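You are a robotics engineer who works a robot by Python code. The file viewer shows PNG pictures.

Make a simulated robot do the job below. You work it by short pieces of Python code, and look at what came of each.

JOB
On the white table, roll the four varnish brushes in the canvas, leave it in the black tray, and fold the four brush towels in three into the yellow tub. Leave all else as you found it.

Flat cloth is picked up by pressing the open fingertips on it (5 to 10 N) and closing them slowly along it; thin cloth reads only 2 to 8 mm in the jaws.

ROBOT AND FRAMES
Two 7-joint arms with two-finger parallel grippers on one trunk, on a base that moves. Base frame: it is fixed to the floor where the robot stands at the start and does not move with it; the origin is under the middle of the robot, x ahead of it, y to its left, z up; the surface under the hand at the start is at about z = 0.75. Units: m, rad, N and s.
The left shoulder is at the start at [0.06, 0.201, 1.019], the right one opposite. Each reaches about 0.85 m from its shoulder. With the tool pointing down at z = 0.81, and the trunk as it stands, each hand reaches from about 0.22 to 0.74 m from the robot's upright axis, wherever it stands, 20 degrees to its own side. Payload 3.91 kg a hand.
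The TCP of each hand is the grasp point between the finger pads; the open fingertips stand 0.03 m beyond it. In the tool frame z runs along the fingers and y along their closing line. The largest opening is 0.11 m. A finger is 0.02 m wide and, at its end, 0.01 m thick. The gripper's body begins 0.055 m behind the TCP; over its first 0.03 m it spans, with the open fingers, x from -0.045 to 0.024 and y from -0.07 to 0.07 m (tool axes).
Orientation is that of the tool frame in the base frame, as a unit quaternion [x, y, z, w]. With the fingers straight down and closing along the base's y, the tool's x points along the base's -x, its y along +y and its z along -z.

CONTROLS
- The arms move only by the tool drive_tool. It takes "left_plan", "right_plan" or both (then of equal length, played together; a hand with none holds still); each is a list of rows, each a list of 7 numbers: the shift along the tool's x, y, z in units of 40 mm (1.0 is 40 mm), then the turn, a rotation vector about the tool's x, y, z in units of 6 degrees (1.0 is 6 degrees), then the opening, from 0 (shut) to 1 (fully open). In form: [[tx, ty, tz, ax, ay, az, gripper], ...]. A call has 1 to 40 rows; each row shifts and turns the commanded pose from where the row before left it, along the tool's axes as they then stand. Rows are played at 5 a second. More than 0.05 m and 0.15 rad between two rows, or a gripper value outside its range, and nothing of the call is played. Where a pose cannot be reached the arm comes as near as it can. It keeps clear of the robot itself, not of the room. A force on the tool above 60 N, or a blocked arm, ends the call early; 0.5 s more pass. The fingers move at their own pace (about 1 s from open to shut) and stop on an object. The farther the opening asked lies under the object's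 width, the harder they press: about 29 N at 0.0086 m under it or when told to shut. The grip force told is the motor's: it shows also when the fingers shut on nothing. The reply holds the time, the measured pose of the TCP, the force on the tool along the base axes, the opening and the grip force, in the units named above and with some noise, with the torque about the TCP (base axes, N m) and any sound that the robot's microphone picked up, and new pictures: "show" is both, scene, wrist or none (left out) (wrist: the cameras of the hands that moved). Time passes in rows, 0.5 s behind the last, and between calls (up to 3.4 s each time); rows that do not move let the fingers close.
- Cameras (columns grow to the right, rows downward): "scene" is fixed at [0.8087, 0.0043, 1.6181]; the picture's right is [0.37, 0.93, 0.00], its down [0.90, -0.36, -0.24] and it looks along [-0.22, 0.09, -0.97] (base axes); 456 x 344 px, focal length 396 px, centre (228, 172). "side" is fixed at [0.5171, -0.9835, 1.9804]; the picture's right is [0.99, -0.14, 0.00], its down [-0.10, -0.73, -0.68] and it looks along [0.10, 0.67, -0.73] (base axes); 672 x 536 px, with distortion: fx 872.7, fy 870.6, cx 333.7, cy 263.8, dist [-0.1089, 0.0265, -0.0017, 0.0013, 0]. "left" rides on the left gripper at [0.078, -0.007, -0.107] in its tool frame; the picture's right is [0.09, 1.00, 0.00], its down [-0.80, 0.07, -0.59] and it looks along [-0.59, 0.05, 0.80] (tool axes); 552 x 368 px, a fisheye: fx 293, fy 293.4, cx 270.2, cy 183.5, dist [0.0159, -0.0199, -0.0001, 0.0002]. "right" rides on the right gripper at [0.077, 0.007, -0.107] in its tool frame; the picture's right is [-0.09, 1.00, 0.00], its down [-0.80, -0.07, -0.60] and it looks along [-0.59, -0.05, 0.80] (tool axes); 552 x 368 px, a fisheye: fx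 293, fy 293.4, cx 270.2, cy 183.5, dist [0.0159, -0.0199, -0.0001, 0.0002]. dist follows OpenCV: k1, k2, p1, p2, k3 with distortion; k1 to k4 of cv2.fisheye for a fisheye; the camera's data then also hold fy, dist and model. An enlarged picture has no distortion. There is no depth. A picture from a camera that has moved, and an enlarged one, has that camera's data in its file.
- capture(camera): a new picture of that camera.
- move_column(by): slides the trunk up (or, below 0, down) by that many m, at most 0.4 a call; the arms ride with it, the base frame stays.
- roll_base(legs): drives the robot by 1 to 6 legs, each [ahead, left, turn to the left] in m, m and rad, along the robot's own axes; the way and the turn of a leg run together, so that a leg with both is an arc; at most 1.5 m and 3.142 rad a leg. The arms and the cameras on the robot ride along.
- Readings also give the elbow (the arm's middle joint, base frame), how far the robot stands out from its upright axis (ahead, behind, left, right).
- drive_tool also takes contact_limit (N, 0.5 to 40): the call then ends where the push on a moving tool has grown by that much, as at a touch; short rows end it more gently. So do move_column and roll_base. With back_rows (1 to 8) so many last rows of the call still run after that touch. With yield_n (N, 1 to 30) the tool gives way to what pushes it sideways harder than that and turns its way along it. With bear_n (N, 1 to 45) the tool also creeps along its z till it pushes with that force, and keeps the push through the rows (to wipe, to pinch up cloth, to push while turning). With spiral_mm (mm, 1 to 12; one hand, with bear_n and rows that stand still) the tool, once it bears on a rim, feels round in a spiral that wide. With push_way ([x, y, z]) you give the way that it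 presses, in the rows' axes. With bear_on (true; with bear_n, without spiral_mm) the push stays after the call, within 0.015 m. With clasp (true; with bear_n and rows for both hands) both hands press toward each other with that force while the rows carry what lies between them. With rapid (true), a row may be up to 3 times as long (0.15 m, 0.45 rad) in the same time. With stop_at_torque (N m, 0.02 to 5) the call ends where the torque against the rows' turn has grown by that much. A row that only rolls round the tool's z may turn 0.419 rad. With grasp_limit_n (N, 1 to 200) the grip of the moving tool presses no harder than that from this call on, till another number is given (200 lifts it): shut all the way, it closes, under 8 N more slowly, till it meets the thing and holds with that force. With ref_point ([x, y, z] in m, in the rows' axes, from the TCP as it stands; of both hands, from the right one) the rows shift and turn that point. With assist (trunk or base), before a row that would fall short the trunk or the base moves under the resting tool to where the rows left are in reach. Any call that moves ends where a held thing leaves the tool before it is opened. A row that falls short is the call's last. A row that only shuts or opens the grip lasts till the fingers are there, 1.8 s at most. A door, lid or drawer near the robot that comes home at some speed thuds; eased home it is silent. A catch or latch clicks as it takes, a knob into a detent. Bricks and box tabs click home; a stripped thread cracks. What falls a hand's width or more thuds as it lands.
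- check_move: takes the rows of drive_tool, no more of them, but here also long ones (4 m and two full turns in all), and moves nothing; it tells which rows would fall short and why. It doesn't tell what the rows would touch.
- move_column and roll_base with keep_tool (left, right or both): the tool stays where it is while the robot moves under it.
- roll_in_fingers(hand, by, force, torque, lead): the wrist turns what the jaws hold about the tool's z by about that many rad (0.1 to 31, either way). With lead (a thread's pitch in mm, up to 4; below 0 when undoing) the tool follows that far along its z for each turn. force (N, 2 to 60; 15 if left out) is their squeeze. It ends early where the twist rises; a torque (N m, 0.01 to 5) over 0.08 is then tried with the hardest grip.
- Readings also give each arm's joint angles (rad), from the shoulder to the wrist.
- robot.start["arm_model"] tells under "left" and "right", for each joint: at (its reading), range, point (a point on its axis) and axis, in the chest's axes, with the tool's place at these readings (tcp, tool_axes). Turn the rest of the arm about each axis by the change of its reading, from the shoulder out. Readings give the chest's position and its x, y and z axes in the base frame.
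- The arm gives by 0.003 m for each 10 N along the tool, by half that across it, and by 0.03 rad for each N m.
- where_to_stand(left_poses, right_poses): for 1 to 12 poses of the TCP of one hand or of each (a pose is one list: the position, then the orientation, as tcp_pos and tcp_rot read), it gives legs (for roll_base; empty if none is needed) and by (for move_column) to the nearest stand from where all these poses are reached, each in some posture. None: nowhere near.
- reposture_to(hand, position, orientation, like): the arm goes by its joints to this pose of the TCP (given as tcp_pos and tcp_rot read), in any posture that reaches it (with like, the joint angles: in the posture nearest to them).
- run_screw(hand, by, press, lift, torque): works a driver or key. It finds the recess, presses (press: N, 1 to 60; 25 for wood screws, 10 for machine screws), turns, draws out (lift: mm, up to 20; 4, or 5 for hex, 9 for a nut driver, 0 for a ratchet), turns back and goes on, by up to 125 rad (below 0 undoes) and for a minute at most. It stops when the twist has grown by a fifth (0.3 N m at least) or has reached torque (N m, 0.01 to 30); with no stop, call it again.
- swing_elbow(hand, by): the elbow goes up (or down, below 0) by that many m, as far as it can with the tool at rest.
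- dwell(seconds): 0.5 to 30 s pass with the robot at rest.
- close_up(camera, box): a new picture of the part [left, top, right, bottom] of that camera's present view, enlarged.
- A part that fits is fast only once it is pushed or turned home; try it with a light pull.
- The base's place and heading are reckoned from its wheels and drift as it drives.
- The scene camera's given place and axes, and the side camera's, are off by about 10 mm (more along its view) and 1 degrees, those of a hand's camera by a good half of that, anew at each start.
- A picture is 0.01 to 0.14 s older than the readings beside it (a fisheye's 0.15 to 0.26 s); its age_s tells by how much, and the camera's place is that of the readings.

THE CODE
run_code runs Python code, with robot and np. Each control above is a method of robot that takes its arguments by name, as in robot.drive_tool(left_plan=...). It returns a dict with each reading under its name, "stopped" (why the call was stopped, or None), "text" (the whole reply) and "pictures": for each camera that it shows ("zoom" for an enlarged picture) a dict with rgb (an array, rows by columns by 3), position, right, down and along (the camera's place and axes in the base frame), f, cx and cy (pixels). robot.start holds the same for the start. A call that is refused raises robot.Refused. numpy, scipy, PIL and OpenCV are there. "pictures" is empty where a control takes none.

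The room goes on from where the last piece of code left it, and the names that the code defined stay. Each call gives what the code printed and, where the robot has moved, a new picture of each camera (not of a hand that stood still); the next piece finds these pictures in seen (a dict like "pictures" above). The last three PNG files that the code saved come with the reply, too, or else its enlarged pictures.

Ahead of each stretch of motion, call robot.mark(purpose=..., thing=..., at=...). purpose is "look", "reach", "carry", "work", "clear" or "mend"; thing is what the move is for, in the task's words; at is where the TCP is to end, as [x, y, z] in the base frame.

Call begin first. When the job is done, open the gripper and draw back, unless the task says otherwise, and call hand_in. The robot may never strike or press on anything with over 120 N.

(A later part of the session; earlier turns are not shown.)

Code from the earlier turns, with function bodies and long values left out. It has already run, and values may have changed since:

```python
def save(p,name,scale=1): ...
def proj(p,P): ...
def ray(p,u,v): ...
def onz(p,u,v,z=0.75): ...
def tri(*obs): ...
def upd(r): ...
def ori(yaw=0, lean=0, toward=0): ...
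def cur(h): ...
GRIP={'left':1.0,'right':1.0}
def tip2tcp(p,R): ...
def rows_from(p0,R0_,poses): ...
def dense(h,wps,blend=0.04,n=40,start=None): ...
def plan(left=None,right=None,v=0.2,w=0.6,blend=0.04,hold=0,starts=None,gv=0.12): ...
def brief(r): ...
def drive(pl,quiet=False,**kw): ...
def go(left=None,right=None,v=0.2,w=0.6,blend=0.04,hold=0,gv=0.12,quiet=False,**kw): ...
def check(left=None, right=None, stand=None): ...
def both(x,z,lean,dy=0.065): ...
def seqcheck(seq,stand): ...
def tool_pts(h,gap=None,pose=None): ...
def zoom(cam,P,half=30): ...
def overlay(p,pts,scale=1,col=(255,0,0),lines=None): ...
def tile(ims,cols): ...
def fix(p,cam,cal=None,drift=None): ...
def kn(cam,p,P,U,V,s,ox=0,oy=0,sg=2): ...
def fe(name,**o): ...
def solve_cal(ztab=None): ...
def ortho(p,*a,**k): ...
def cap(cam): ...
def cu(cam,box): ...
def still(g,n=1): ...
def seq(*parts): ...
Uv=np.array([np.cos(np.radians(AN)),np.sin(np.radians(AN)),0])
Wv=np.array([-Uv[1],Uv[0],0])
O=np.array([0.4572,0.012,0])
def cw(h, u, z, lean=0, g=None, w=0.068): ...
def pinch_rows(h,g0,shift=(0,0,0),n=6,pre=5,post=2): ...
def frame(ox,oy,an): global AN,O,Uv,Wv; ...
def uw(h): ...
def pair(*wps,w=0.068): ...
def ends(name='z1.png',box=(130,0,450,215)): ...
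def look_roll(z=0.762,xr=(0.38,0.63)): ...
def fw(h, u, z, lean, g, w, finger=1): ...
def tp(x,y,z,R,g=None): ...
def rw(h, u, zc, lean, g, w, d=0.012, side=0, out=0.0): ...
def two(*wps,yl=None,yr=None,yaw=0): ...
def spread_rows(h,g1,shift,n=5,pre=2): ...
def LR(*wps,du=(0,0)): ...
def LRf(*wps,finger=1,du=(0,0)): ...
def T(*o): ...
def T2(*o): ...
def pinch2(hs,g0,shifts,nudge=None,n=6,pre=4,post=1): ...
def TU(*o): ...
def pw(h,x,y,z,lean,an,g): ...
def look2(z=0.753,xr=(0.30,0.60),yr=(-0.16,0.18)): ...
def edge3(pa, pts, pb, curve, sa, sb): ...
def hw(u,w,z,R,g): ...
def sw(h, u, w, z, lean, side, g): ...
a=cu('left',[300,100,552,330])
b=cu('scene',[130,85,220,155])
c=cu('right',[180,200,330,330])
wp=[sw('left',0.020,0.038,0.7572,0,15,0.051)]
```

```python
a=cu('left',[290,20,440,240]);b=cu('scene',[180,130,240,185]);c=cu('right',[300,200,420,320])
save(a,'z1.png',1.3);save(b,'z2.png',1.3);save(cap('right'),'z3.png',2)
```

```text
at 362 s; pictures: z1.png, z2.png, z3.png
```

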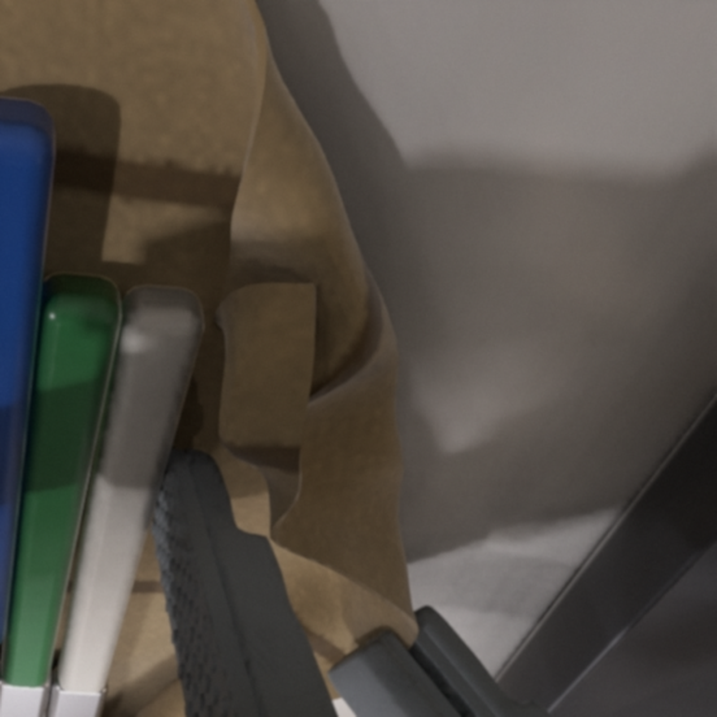

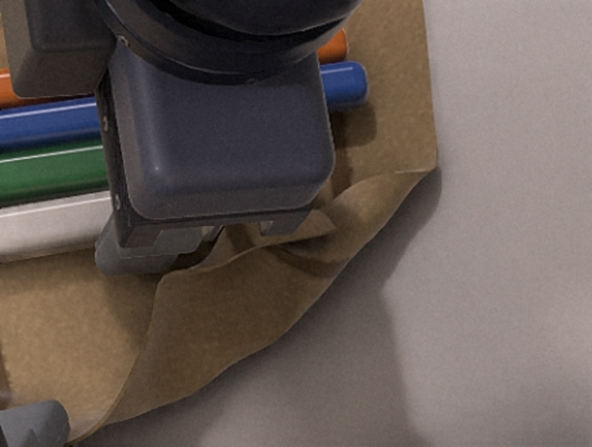

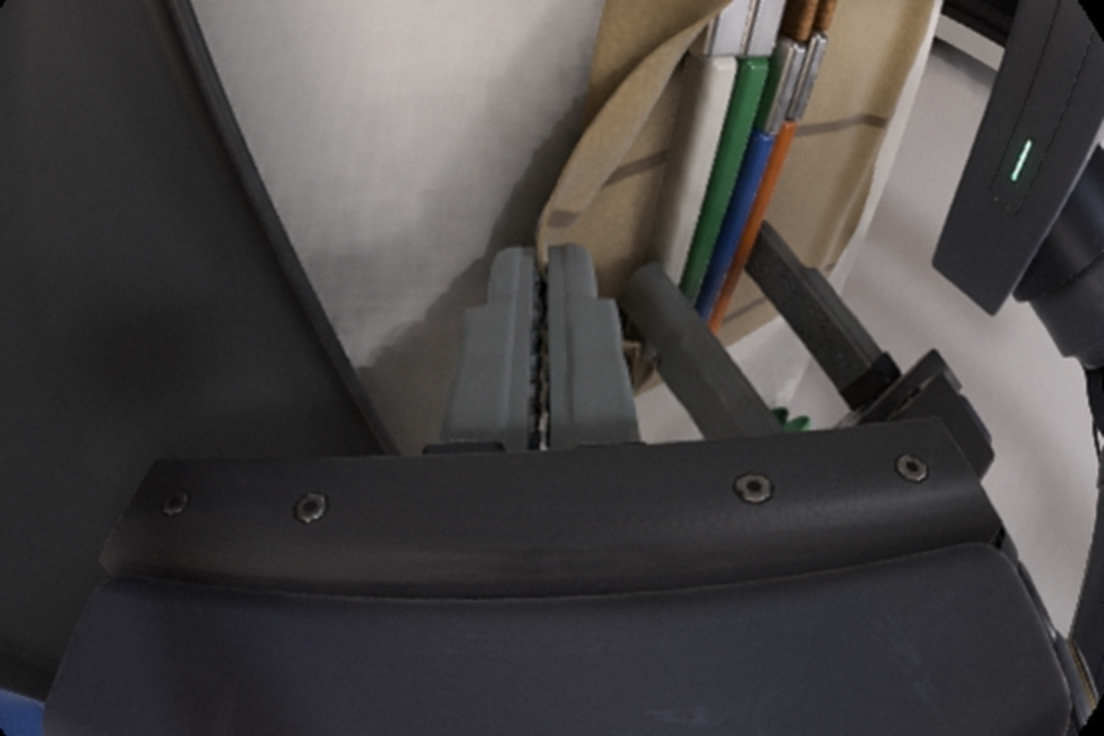

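```python
print('corner',TU((a,315,283,1.3),(b,335,228,1.3)))
print('stripe end',TU((a,298,457,1.3),(b,268,247,1.3)))
print('edge kink',TU((a,273,538,1.3),(b,160,277,1.3)))
print('fold at side',TU((a,262,40,1.3),(b,436,168,1.3)))
print('stripe at far fold',TU((a,388,340,1.3),(b,330,275,1.3)))
print('tab fold',TU((a,220,315,1.3),(b,320,210,1.3)))
s=cu('side',[235,290,325,410]);save(s,'z1.png',1.3)
```

```text
corner (array([0.0573, 0.0958, 0.7706]), [6.7, 3.1])
stripe end (array([0.0614, 0.0754, 0.7824]), [5.3, 2.8])
edge kink (array([0.0652, 0.0468, 0.7763]), [6.4, 4.3])
fold at side (array([0.0429, 0.1249, 0.7677]), [5.1, 1.7])
stripe at far fold (array([0.0702, 0.0912, 0.7741]), [2.1, 1.0])
tab fold (array([0.0482, 0.0905, 0.7681]), [11.9, 6.0])
at 362 s; pictures: z1.png
```

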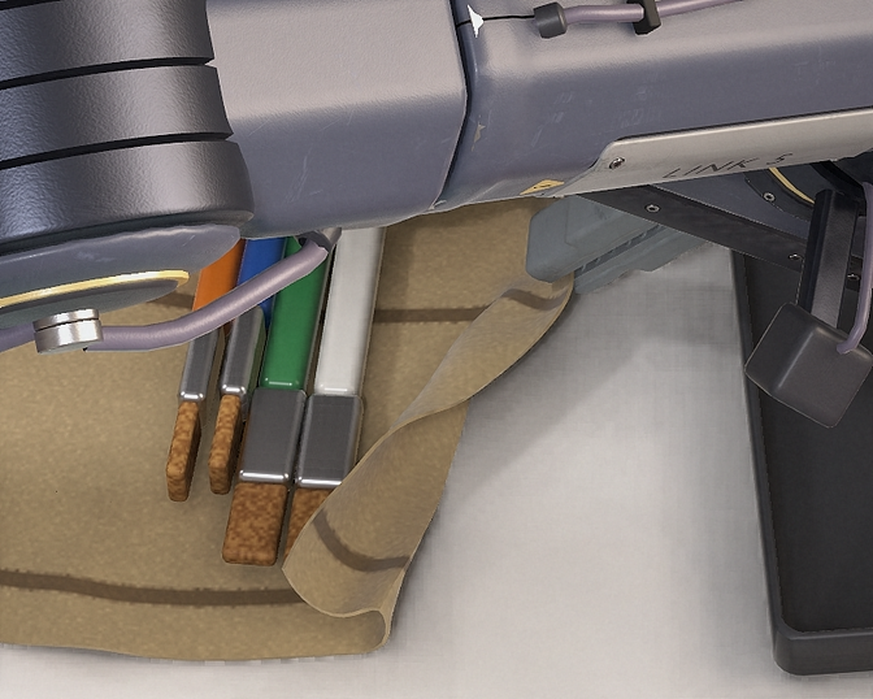

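```python
wp=[sw('left',0.020,0.038,0.7572,0,15,0.059),sw('left',0.020,0.040,0.780,0,15,0.059),sw('left',0.035,0.065,0.805,0,12,0.050)]
robot.mark(purpose='reach',thing='canvas',at=[float(x) for x in wp[-1][0]])
r=go(left=wp,v=[0.03,0.06,0.1],gv=0.02,blend=0.008,hold=1)
print(uw('left'));look2(0.765,(0.32,0.64),(-0.16,0.18))
a=cu('left',[200,20,420,240]);save(a,'z3.png',1.3)
```

```text
t=363.9 stopped=None
 left p=[0.5399, 0.0621, 0.8349] F=[0.0, -0.1, 0.2] gap=0.0514 gf=0.0 j=[0.12, 0.89, 0.5, 1.67, -0.71, 0.87, -1.02]
 right p=[0.6079, -0.0251, 0.7937] F=[0.0, 0.1, 0.5] gap=0.0018 gf=17.5 j=[-0.05, 1.38, 0.24, 0.75, -0.12, 1.56, -1.15]
 base [0.0583, 0.0003, -0.002] chest z 1.018
 left joints allow a turn about the tool's z of: [2.269, -5.236]
[0.035  0.0648 0.8055]
at 364 s; pictures: scene, left, side, o1.png, z1.png, z3.png
```

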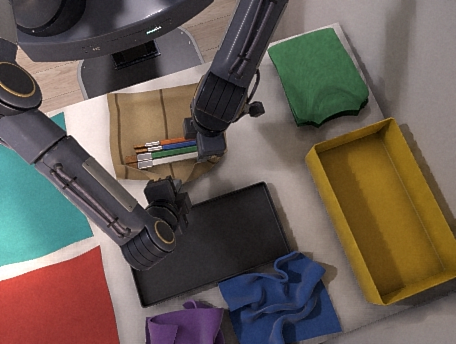

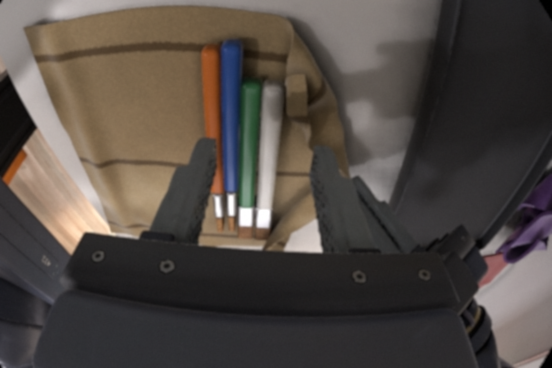

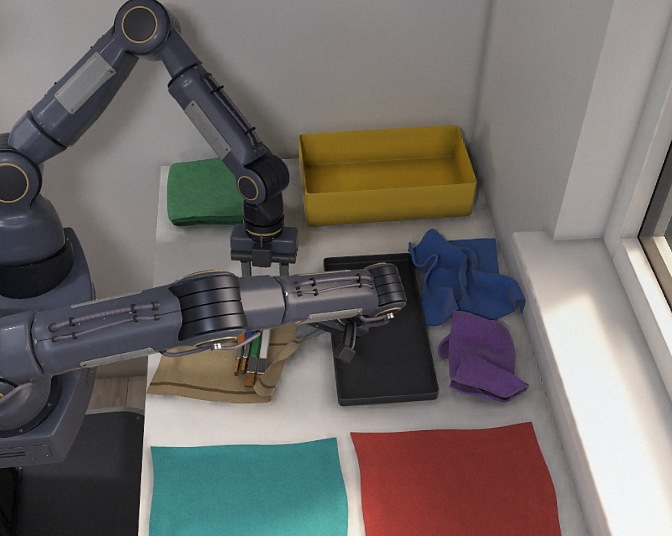

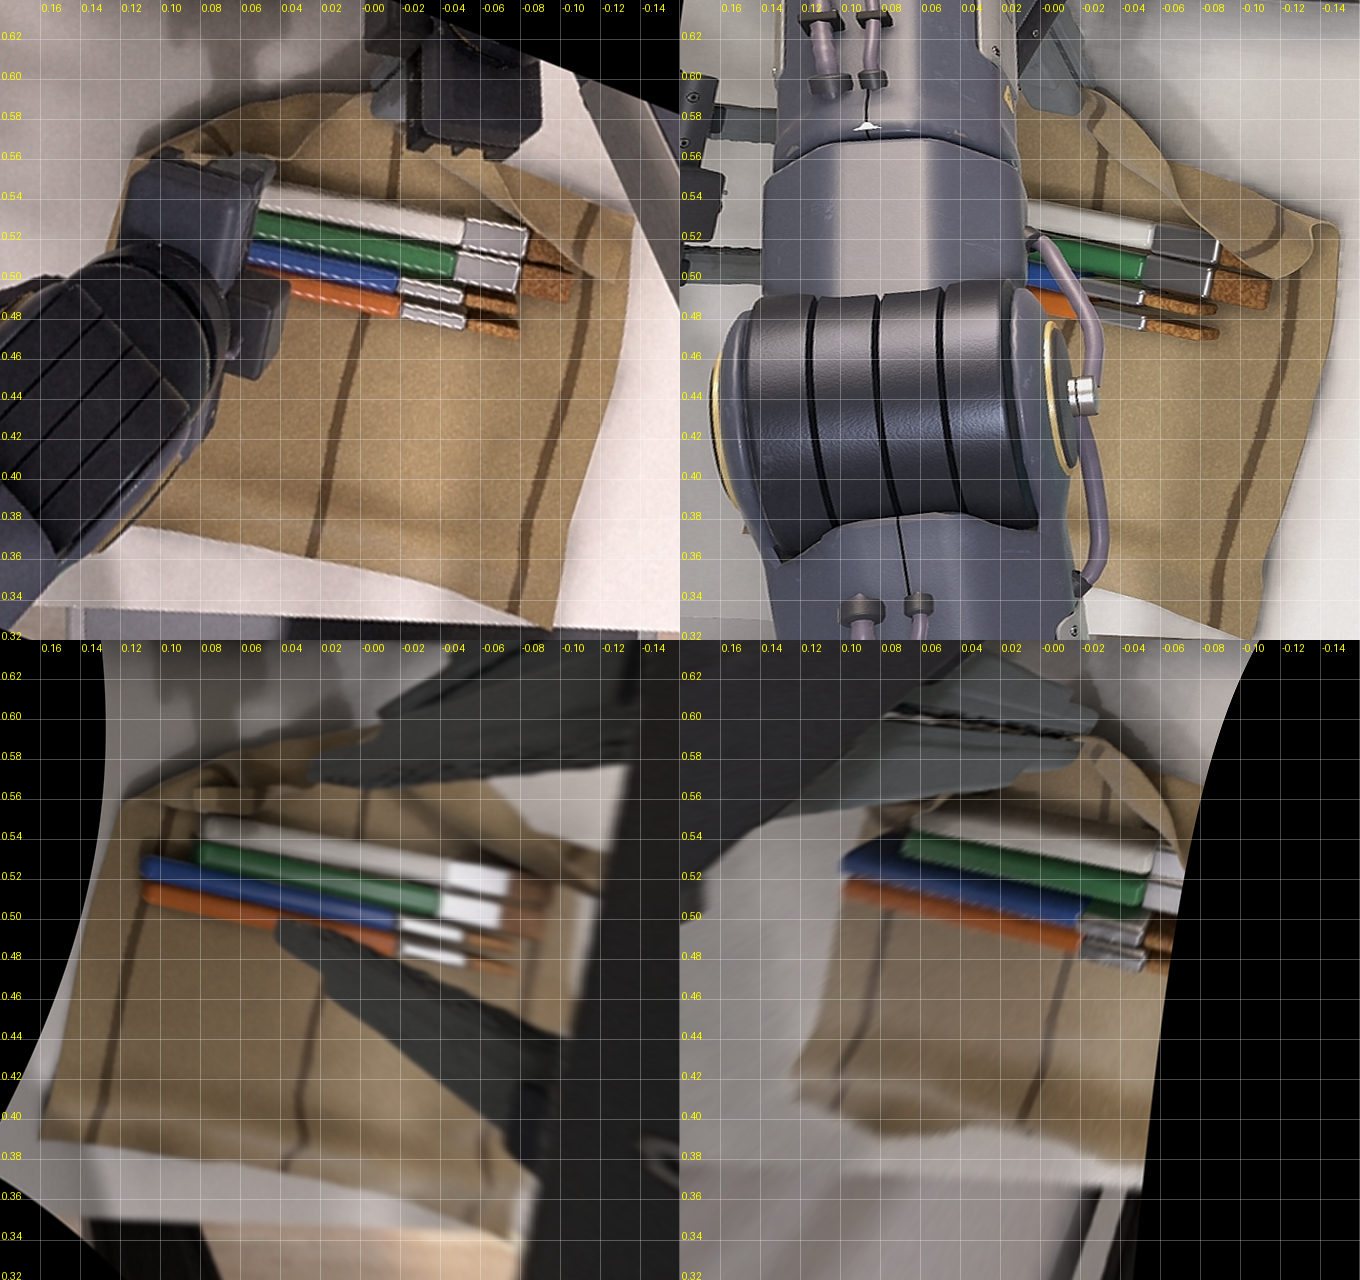

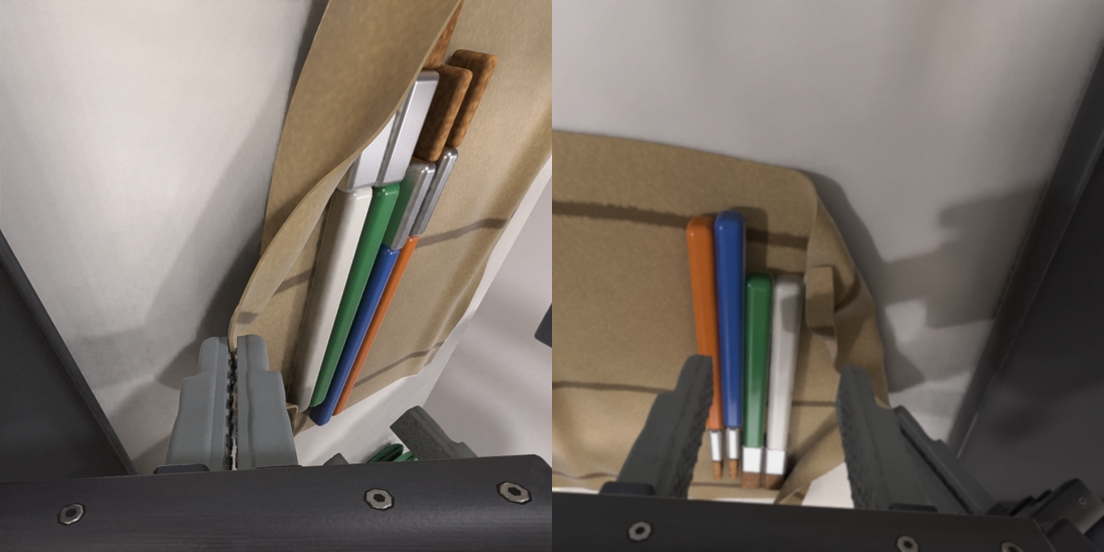

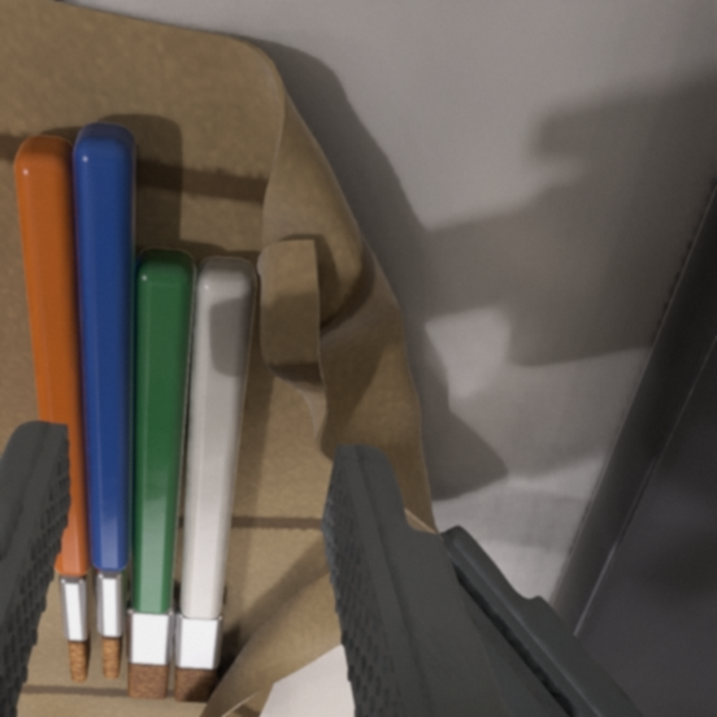

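```python
def UW(p,u,v,s,z):
    X=onz(p,u/s,v/s,z);t=np.asarray(X)-O;return np.round([t@Uv,t@Wv,z],4)
for nm,(u,v) in dict(corner=(316,240),stripe=(320,372),tabfold=(258,262),tabfold2=(270,365),kink=(325,450),farfold=(400,310),white=(255,280)).items():
    print(nm,[tuple(UW(a,u,v,1.3,z)) for z in (0.762,0.77,0.776,0.782)])
c=cu('right',[280,230,380,300]);save(c,'z1.png',1.3)
```

```text
corner [(np.float64(0.057), np.float64(0.0954), np.float64(0.762)), (np.float64(0.0557), np.float64(0.0994), np.float64(0.77)), (np.float64(0.0548), np.float64(0.1024), np.float64(0.776)), (np.float64(0.0538), np.float64(0.1053), np.float64(0.782))]
stripe [(np.float64(0.0639), np.float64(0.0624), np.float64(0.762)), (np.float64(0.0623), np.float64(0.068), np.float64(0.77)), (np.float64(0.0611), np.float64(0.0722), np.float64(0.776)), (np.float64(0.0599), np.float64(0.0765), np.float64(0.782))]
tabfold [(np.float64(0.0454), np.float64(0.0894), np.float64(0.762)), (np.float64(0.0447), np.float64(0.0936), np.float64(0.77)), (np.float64(0.0442), np.float64(0.0968), np.float64(0.776)), (np.float64(0.0437), np.float64(0.1), np.float64(0.782))]
tabfold2 [(np.float64(0.0515), np.float64(0.0633), np.float64(0.762)), (np.float64(0.0506), np.float64(0.0688), np.float64(0.77)), (np.float64(0.0498), np.float64(0.073), np.float64(0.776)), (np.float64(0.0491), np.float64(0.0772), np.float64(0.782))]
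kink [(np.float64(0.0697), np.float64(0.0379), np.float64(0.762)), (np.float64(0.0678), np.float64(0.0447), np.float64(0.77)), (np.float64(0.0664), np.float64(0.0499), np.float64(0.776)), (np.float64(0.065), np.float64(0.055), np.float64(0.782))]
farfold [(np.float64(0.0788), np.float64(0.0808), np.float64(0.762)), (np.float64(0.0765), np.float64(0.0855), np.float64(0.77)), (np.float64(0.0747), np.float64(0.089), np.float64(0.776)), (np.float64(0.0729), np.float64(0.0925), np.float64(0.782))]
white [(np.float64(0.0453), np.float64(0.0851), np.float64(0.762)), (np.float64(0.0446), np.float64(0.0896), np.float64(0.77)), (np.float64(0.0441), np.float64(0.0929), np.float64(0.776)), (np.float64(0.0436), np.float64(0.0963), np.float64(0.782))]
at 364 s; pictures: z1.png
```

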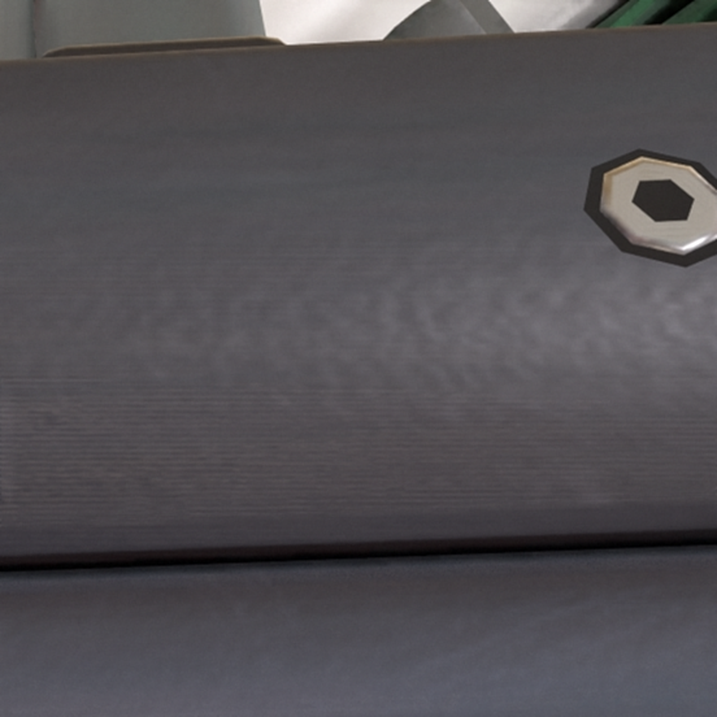

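```python
wp=[sw('left',0.057,0.088,0.792,0,8,0.036),sw('left',0.057,0.088,0.7685,0,8,0.036)]
robot.mark(purpose='reach',thing='canvas',at=[float(x) for x in wp[-1][0]])
r=go(left=wp,v=[0.08,0.05],blend=0.008,hold=1)
print(uw('left'))
a=cu('left',[200,20,420,240]);save(a,'z3.png',1.3);save(cu('scene',[170,130,240,190]),'z2.png',1.3)
```

```text
t=365.6 stopped=None
 left p=[0.5657, 0.0787, 0.7974] F=[0.5, 0.0, 0.2] gap=0.0364 gf=0.0 j=[0.12, 0.98, 0.45, 1.57, -0.78, 0.87, -1.03]
 right p=[0.608, -0.0251, 0.7937] F=[0.1, 0.1, 0.5] gap=0.0018 gf=17.4 j=[-0.05, 1.38, 0.24, 0.75, -0.12, 1.56, -1.15]
 base [0.0583, 0.0003, -0.002] chest z 1.018
 left joints allow a turn about the tool's z of: [2.094, -5.236]
[0.0567 0.0882 0.7677]
at 366 s; pictures: scene, left, side, z3.png, z2.png
```

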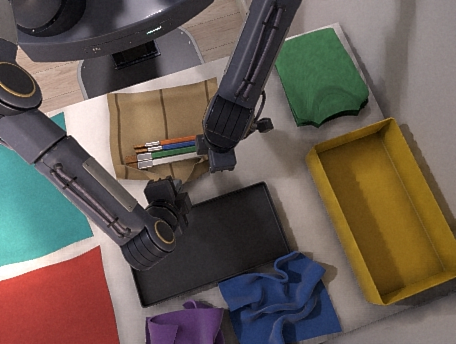

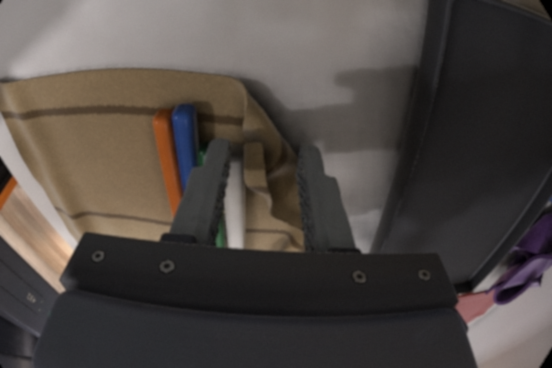

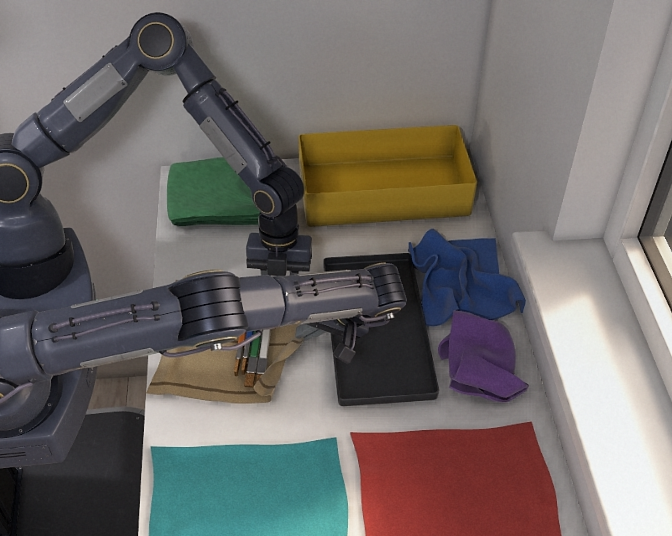

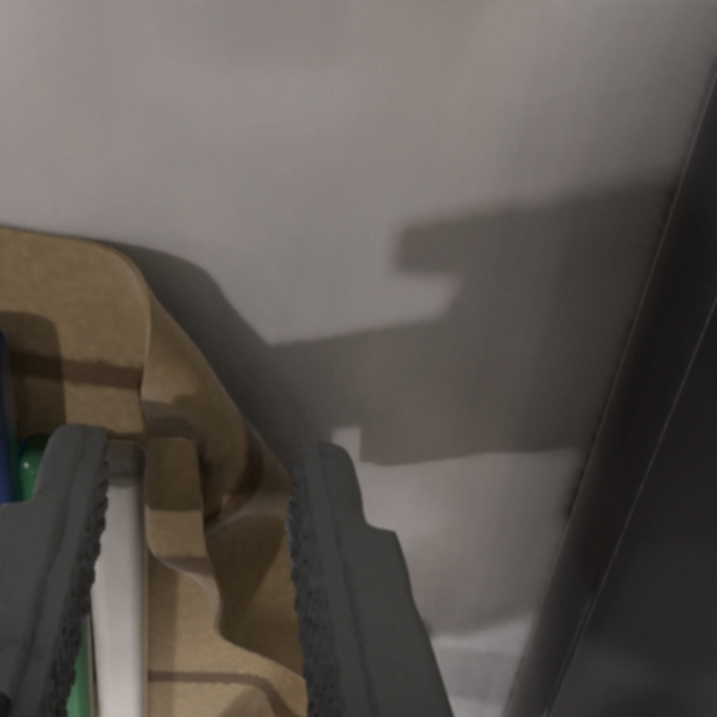

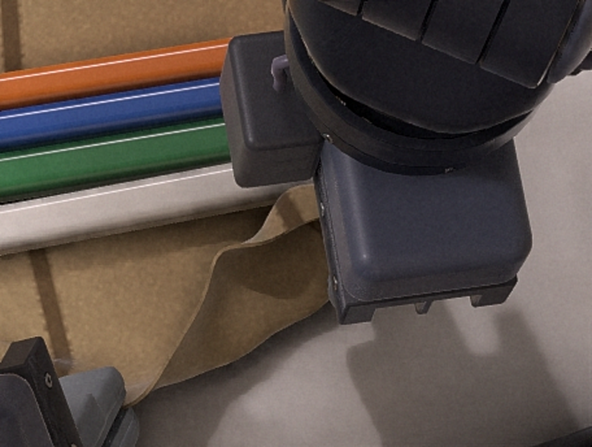

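```python
for nm,(u,v) in dict(corner=(192,440),stripe=(207,560),tabfold=(146,440),kink=(220,632)).items():
    print(nm,[UW(a,u,v,1.3,z).tolist() for z in (0.762,0.77,0.776,0.782)])
```

```text
corner [[0.0555, 0.0937, 0.762], [0.0554, 0.0997, 0.77], [0.0553, 0.1043, 0.776], [0.0553, 0.1088, 0.782]]
stripe [[0.0612, 0.0593, 0.762], [0.0607, 0.0675, 0.77], [0.0604, 0.0736, 0.776], [0.06, 0.0798, 0.782]]
tabfold [[0.0462, 0.0928, 0.762], [0.0467, 0.0989, 0.77], [0.0471, 0.1035, 0.776], [0.0474, 0.108, 0.782]]
kink [[0.0665, 0.0332, 0.762], [0.0657, 0.043, 0.77], [0.0651, 0.0504, 0.776], [0.0645, 0.0578, 0.782]]
at 366 s; pictures: none, as the robot has not moved
```

```python
wp=[sw('left',0.051,0.090,0.769,0,8,0.020),sw('left',0.051,0.090,0.7637,0,8,0.018),sw('left',0.052,0.090,0.7637,0,8,0.0)]
robot.mark(purpose='reach',thing='canvas',at=[float(x) for x in wp[-1][0]])
r=go(left=wp,v=0.03,gv=0.03,blend=0.002,hold=2);GRIP['left']=0
print(uw('left'))
a2=cu('left',[200,20,420,240]);save(a2,'z3.png',1.3);save(cu('scene',[170,130,240,190]),'z2.png',1.3)
```

```text
t=368.4 stopped=None
 left p=[0.5615, 0.0811, 0.794] F=[0.0, 0.1, 0.1] gap=0.0018 gf=28.3 j=[0.12, 0.98, 0.44, 1.59, -0.8, 0.86, -1.02]
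 right p=[0.608, -0.0251, 0.7937] F=[0.1, 0.2, 0.4] gap=0.0018 gf=17.6 j=[-0.05, 1.38, 0.24, 0.75, -0.12, 1.56, -1.15]
 base [0.0583, 0.0003, -0.002] chest z 1.018
 left joints allow a turn about the tool's z of: [2.094, -5.236]
[0.0521 0.0899 0.7643]
at 368 s; pictures: scene, left, side, z3.png, z2.png
```

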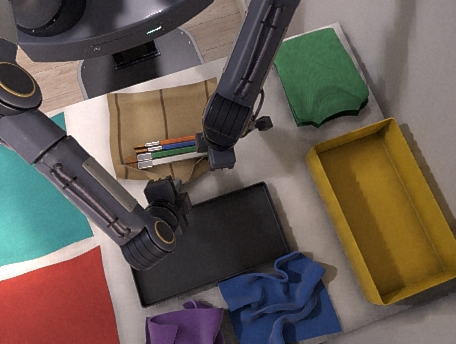

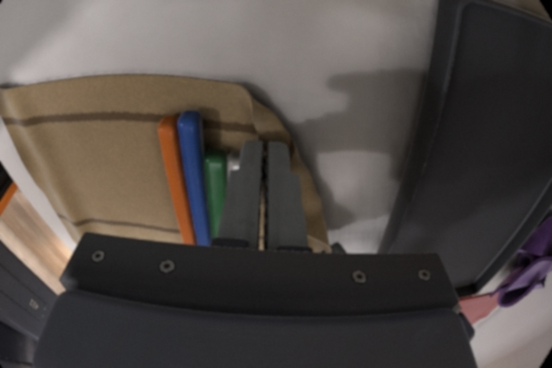

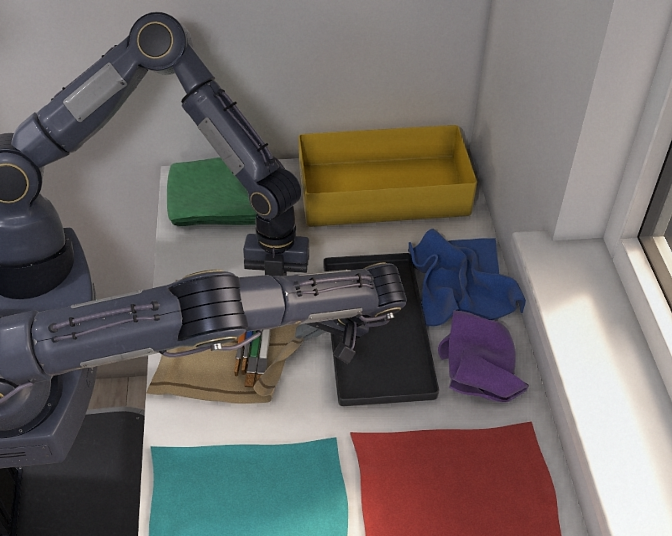

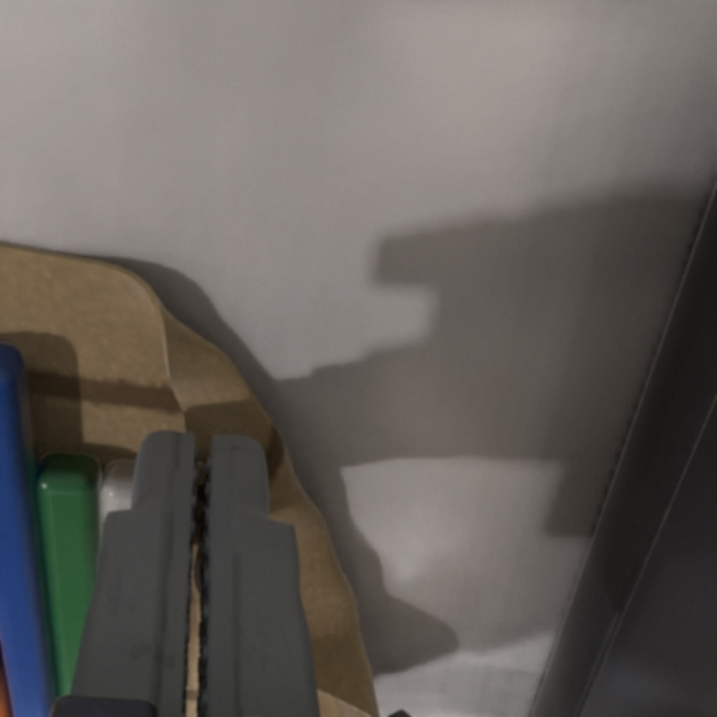

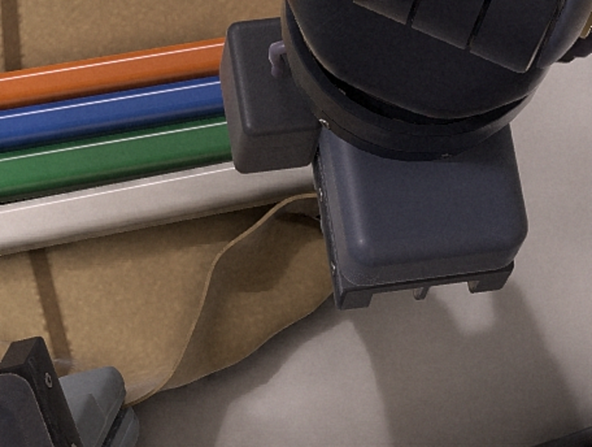

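```python
L_=[sw('left',0.058,0.102,0.785,0,10,0),sw('left',0.056,0.117,0.802,-5,12,0)]
R_=[sw('right',0.085,0.005,0.788,18,15,0),sw('right',0.056,0.004,0.802,-5,15,0)]
print(robot.check_move(**plan(L_,R_,v=0.06))['text'])
robot.mark(purpose='work',thing='canvas',at=[float(x) for x in R_[-1][0]])
r=go(L_,R_,v=0.06,w=0.45,blend=0.01,hold=1)
print(uw('left'),uw('right'));look2(0.765,(0.32,0.64),(-0.16,0.18))
```

```text
every row is in reach
t=370.7 stopped=None
 left p=[0.5694, 0.1096, 0.8309] F=[0.3, -0.7, 0.0] gap=0.0018 gf=28.5 j=[0.24, 0.87, 0.52, 1.65, -0.74, 0.82, -1.13]
 right p=[0.5419, -0.0142, 0.8314] F=[0.0, 0.9, 0.2] gap=0.0018 gf=17.1 j=[-0.33, 0.83, 0.01, 1.76, -0.35, 0.48, -0.74]
 base [0.0583, 0.0003, -0.002] chest z 1.018
 left joints allow a turn about the tool's z of: [2.094, -5.411] | right joints allow a turn about the tool's z of: [4.887, -2.793]
[0.0564 0.1172 0.8017] [0.0554 0.0043 0.8025]
at 371 s; pictures: scene, right, left, side, o1.png, z1.png
```

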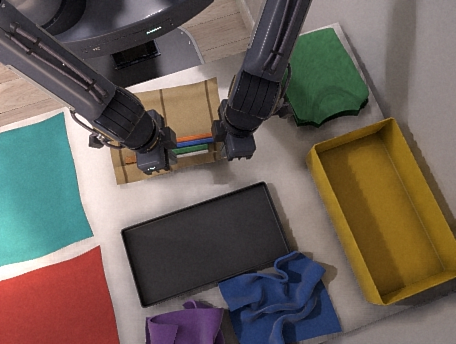

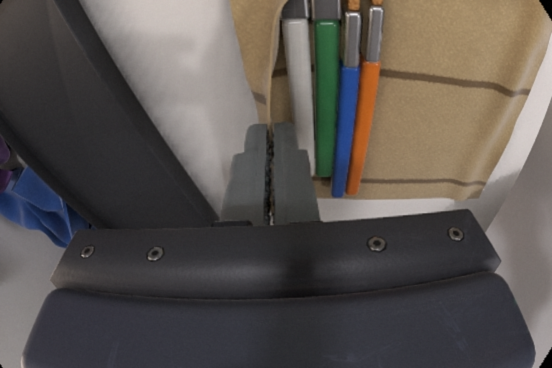

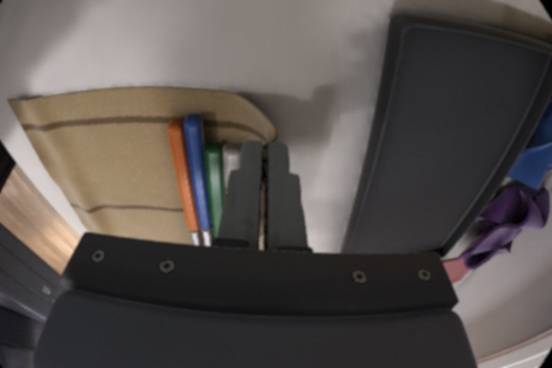

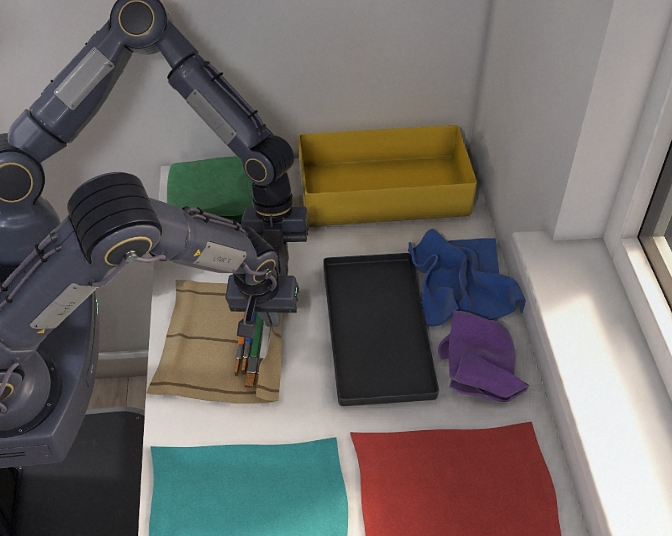

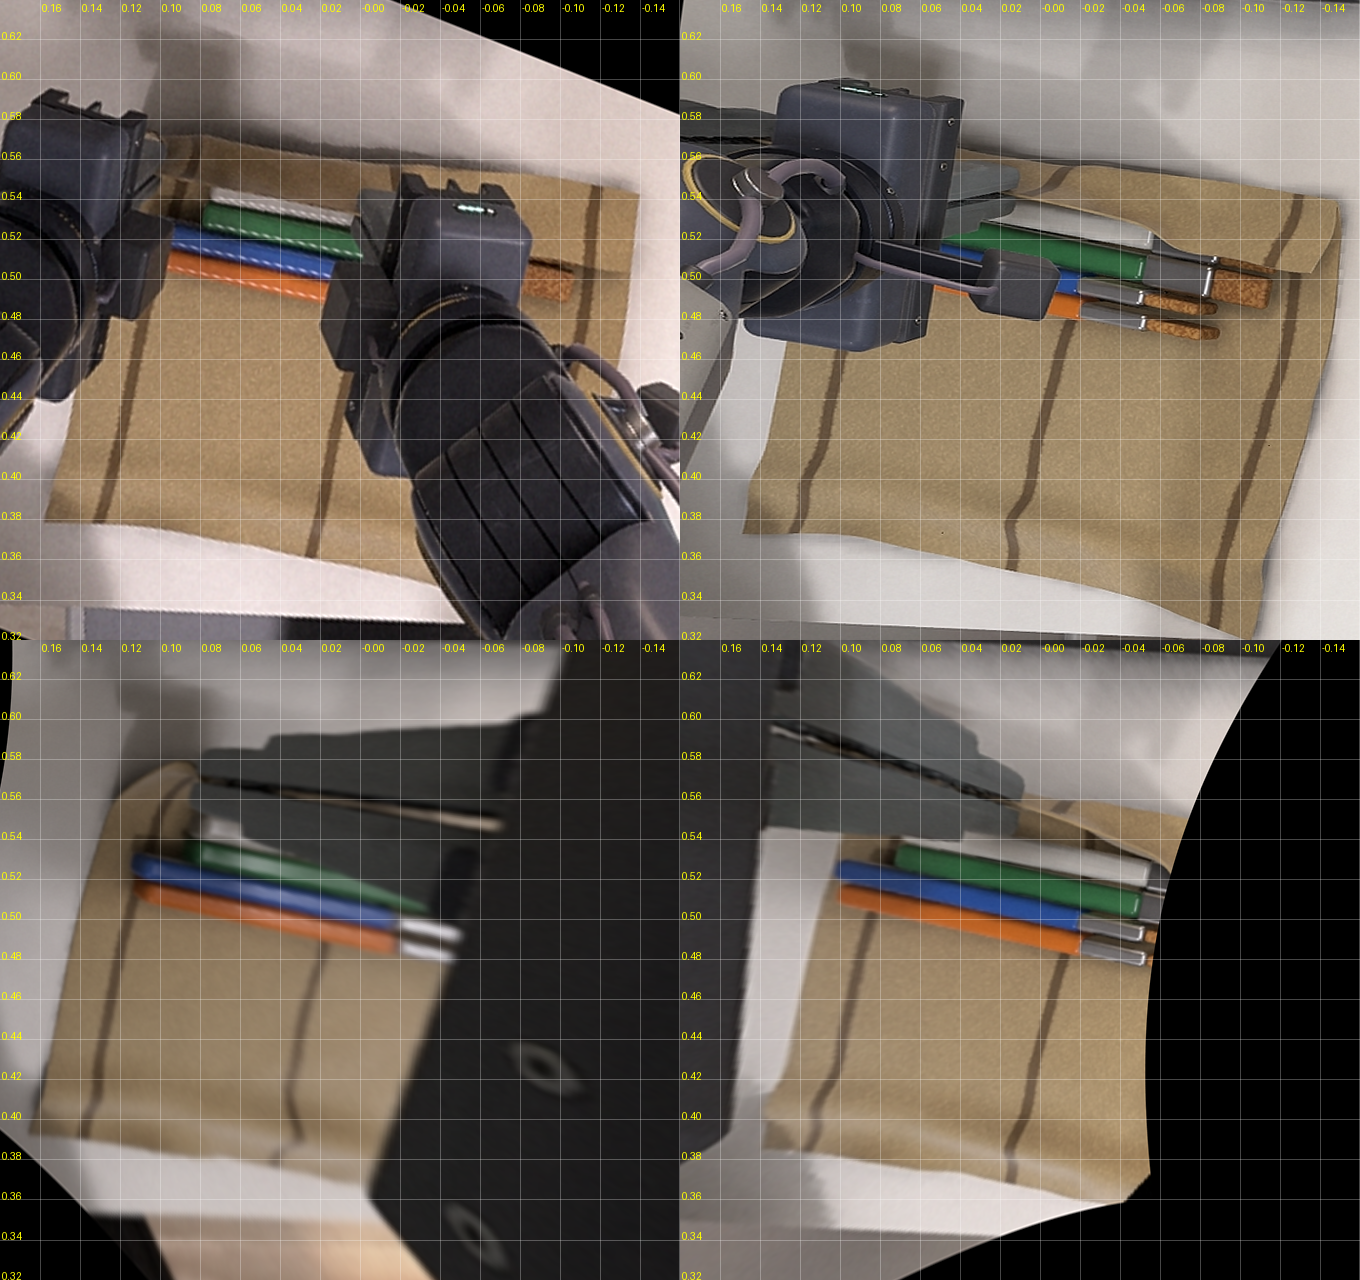

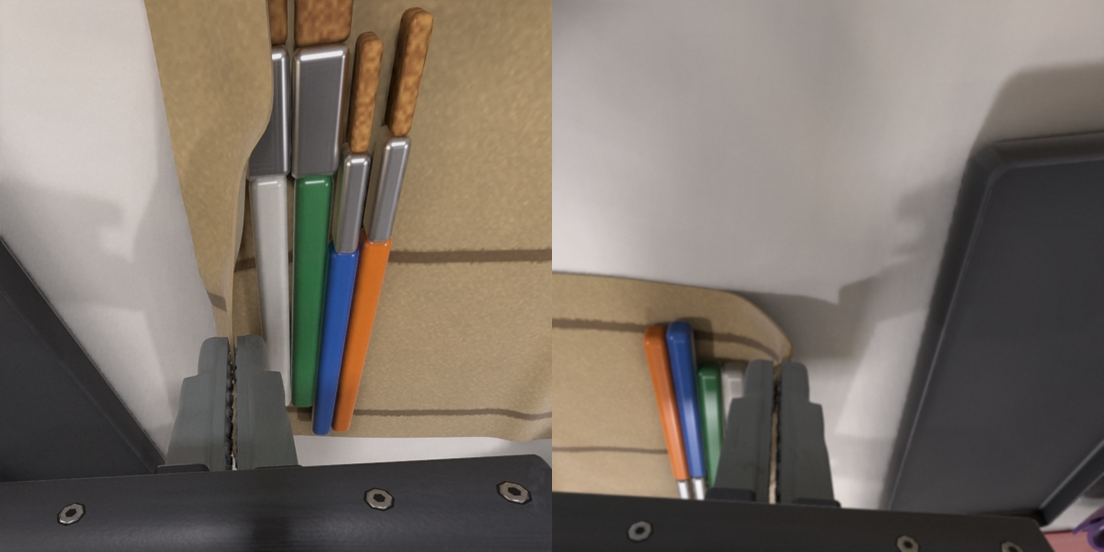

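```python
L_=[sw('left',0.034,0.117,0.815,-14,12,0),sw('left',0.006,0.117,0.815,-26,12,0)]
R_=[sw('right',0.034,0.004,0.816,-14,15,0),sw('right',0.006,0.004,0.816,-26,15,0)]
print(robot.check_move(**plan(L_,R_,v=0.05))['text'])
robot.mark(purpose='work',thing='canvas',at=[float(x) for x in R_[-1][0]])
r=go(L_,R_,v=0.05,w=0.4,blend=0.01,hold=1)
print(uw('left'),uw('right'));look2(0.765,(0.32,0.64),(-0.16,0.18))
```

```text
every row is in reach
t=373.5 stopped=None
 left p=[0.5091, 0.1213, 0.8419] F=[0.4, -1.7, 0.1] gap=0.0018 gf=29.6 j=[-0.2, 0.58, -0.13, 2.16, -1.29, 0.02, -0.41]
 right p=[0.4835, -0.0025, 0.8417] F=[0.0, 1.5, 0.1] gap=0.0018 gf=17.3 j=[-1.08, 0.89, -0.64, 2.13, -0.38, -0.06, -0.3]
 base [0.0583, 0.0004, -0.002] chest z 1.018
 left joints allow a turn about the tool's z of: [4.014, -6.283] | right joints allow a turn about the tool's z of: [5.236, -4.014]
[0.0057 0.117  0.8155] [0.0064 0.003  0.8157]
at 374 s; pictures: scene, right, left, side, o1.png, z1.png
```

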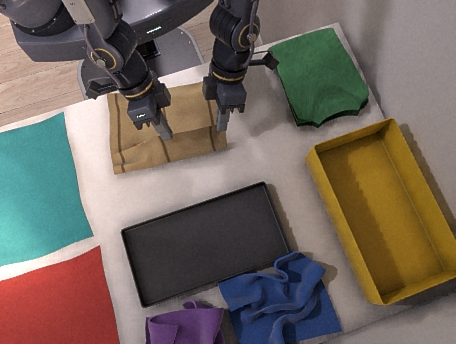

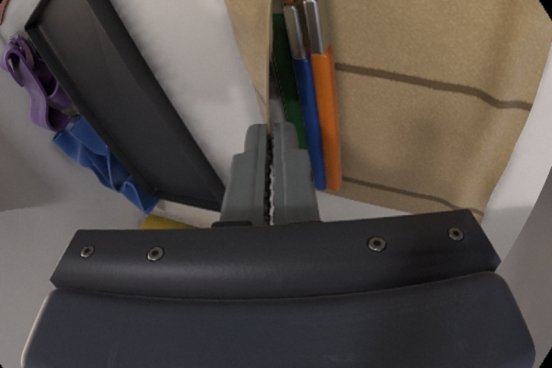

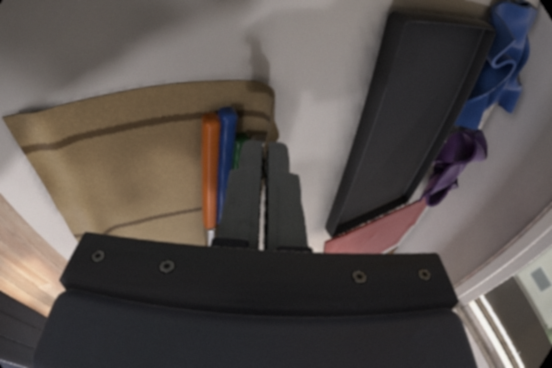

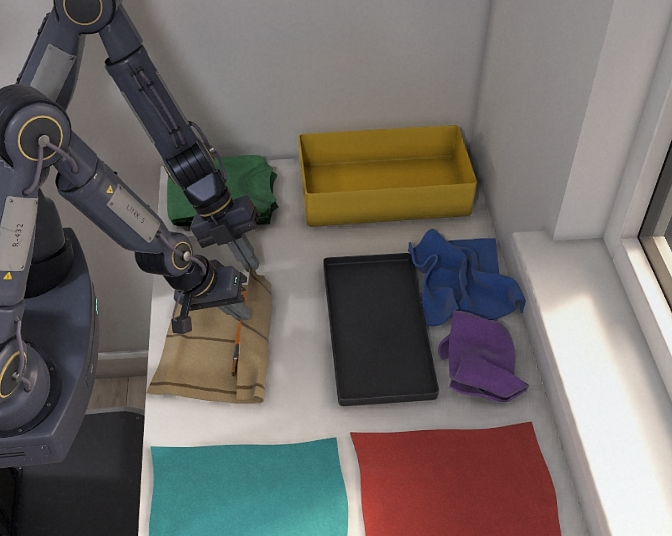

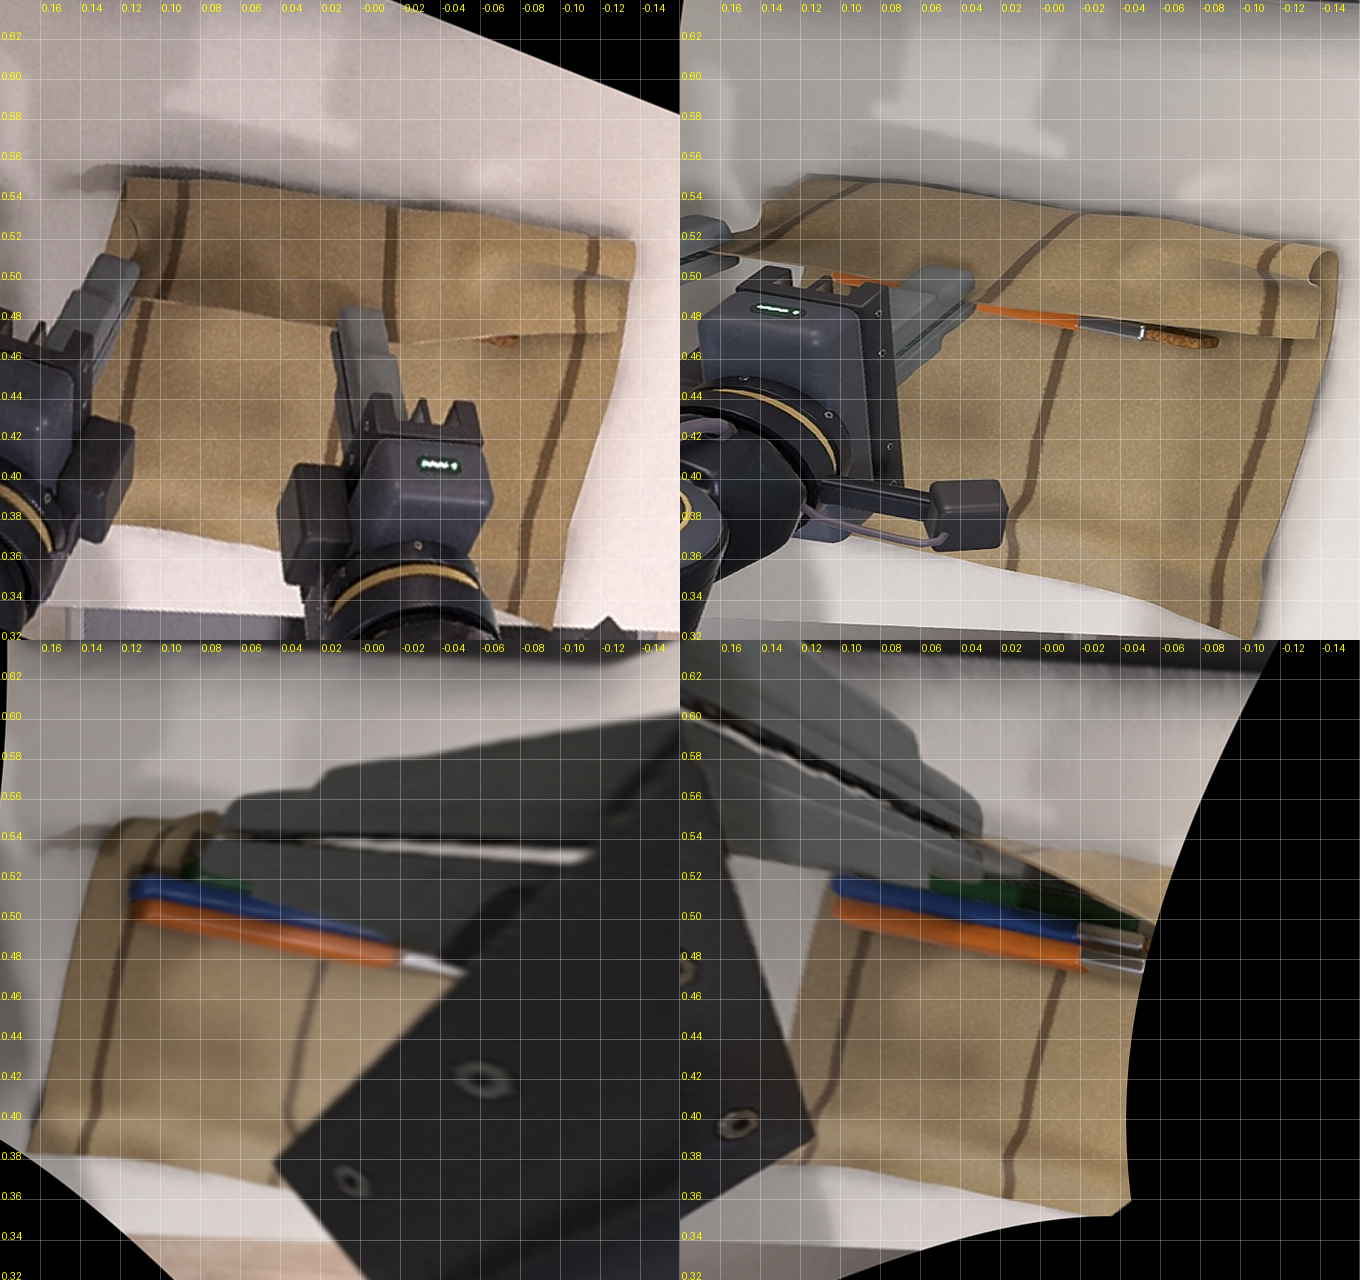

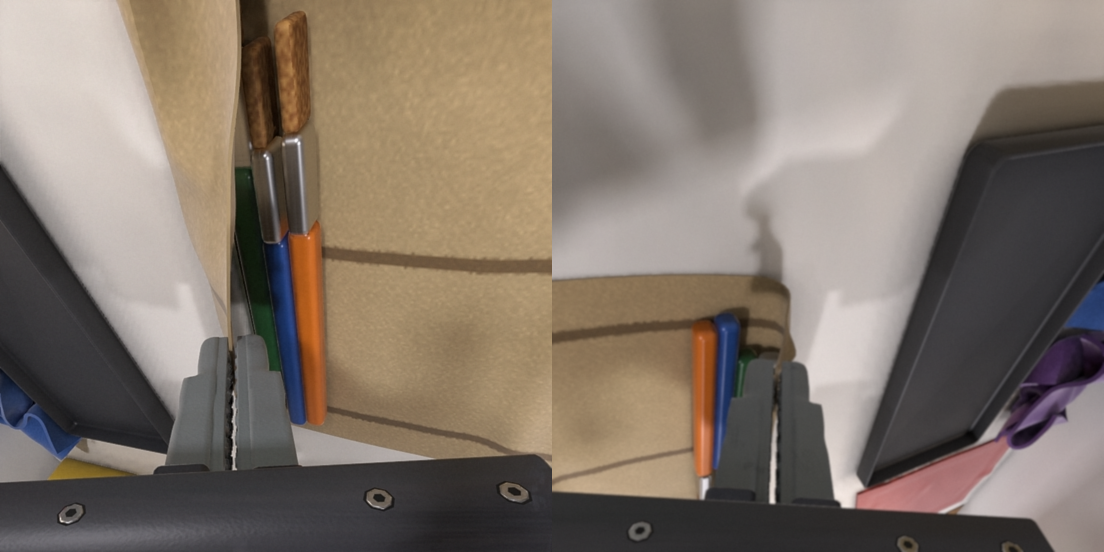

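```python
s=cu('side',[215,345,280,410]);save(s,'z1.png',1.3)
a=cu('left',[190,70,300,180]);save(a,'z2.png',1.3)
c=cu('right',[220,0,360,140]);save(c,'z3.png',1.3)
```

```text
at 374 s; pictures: z1.png, z2.png, z3.png
```

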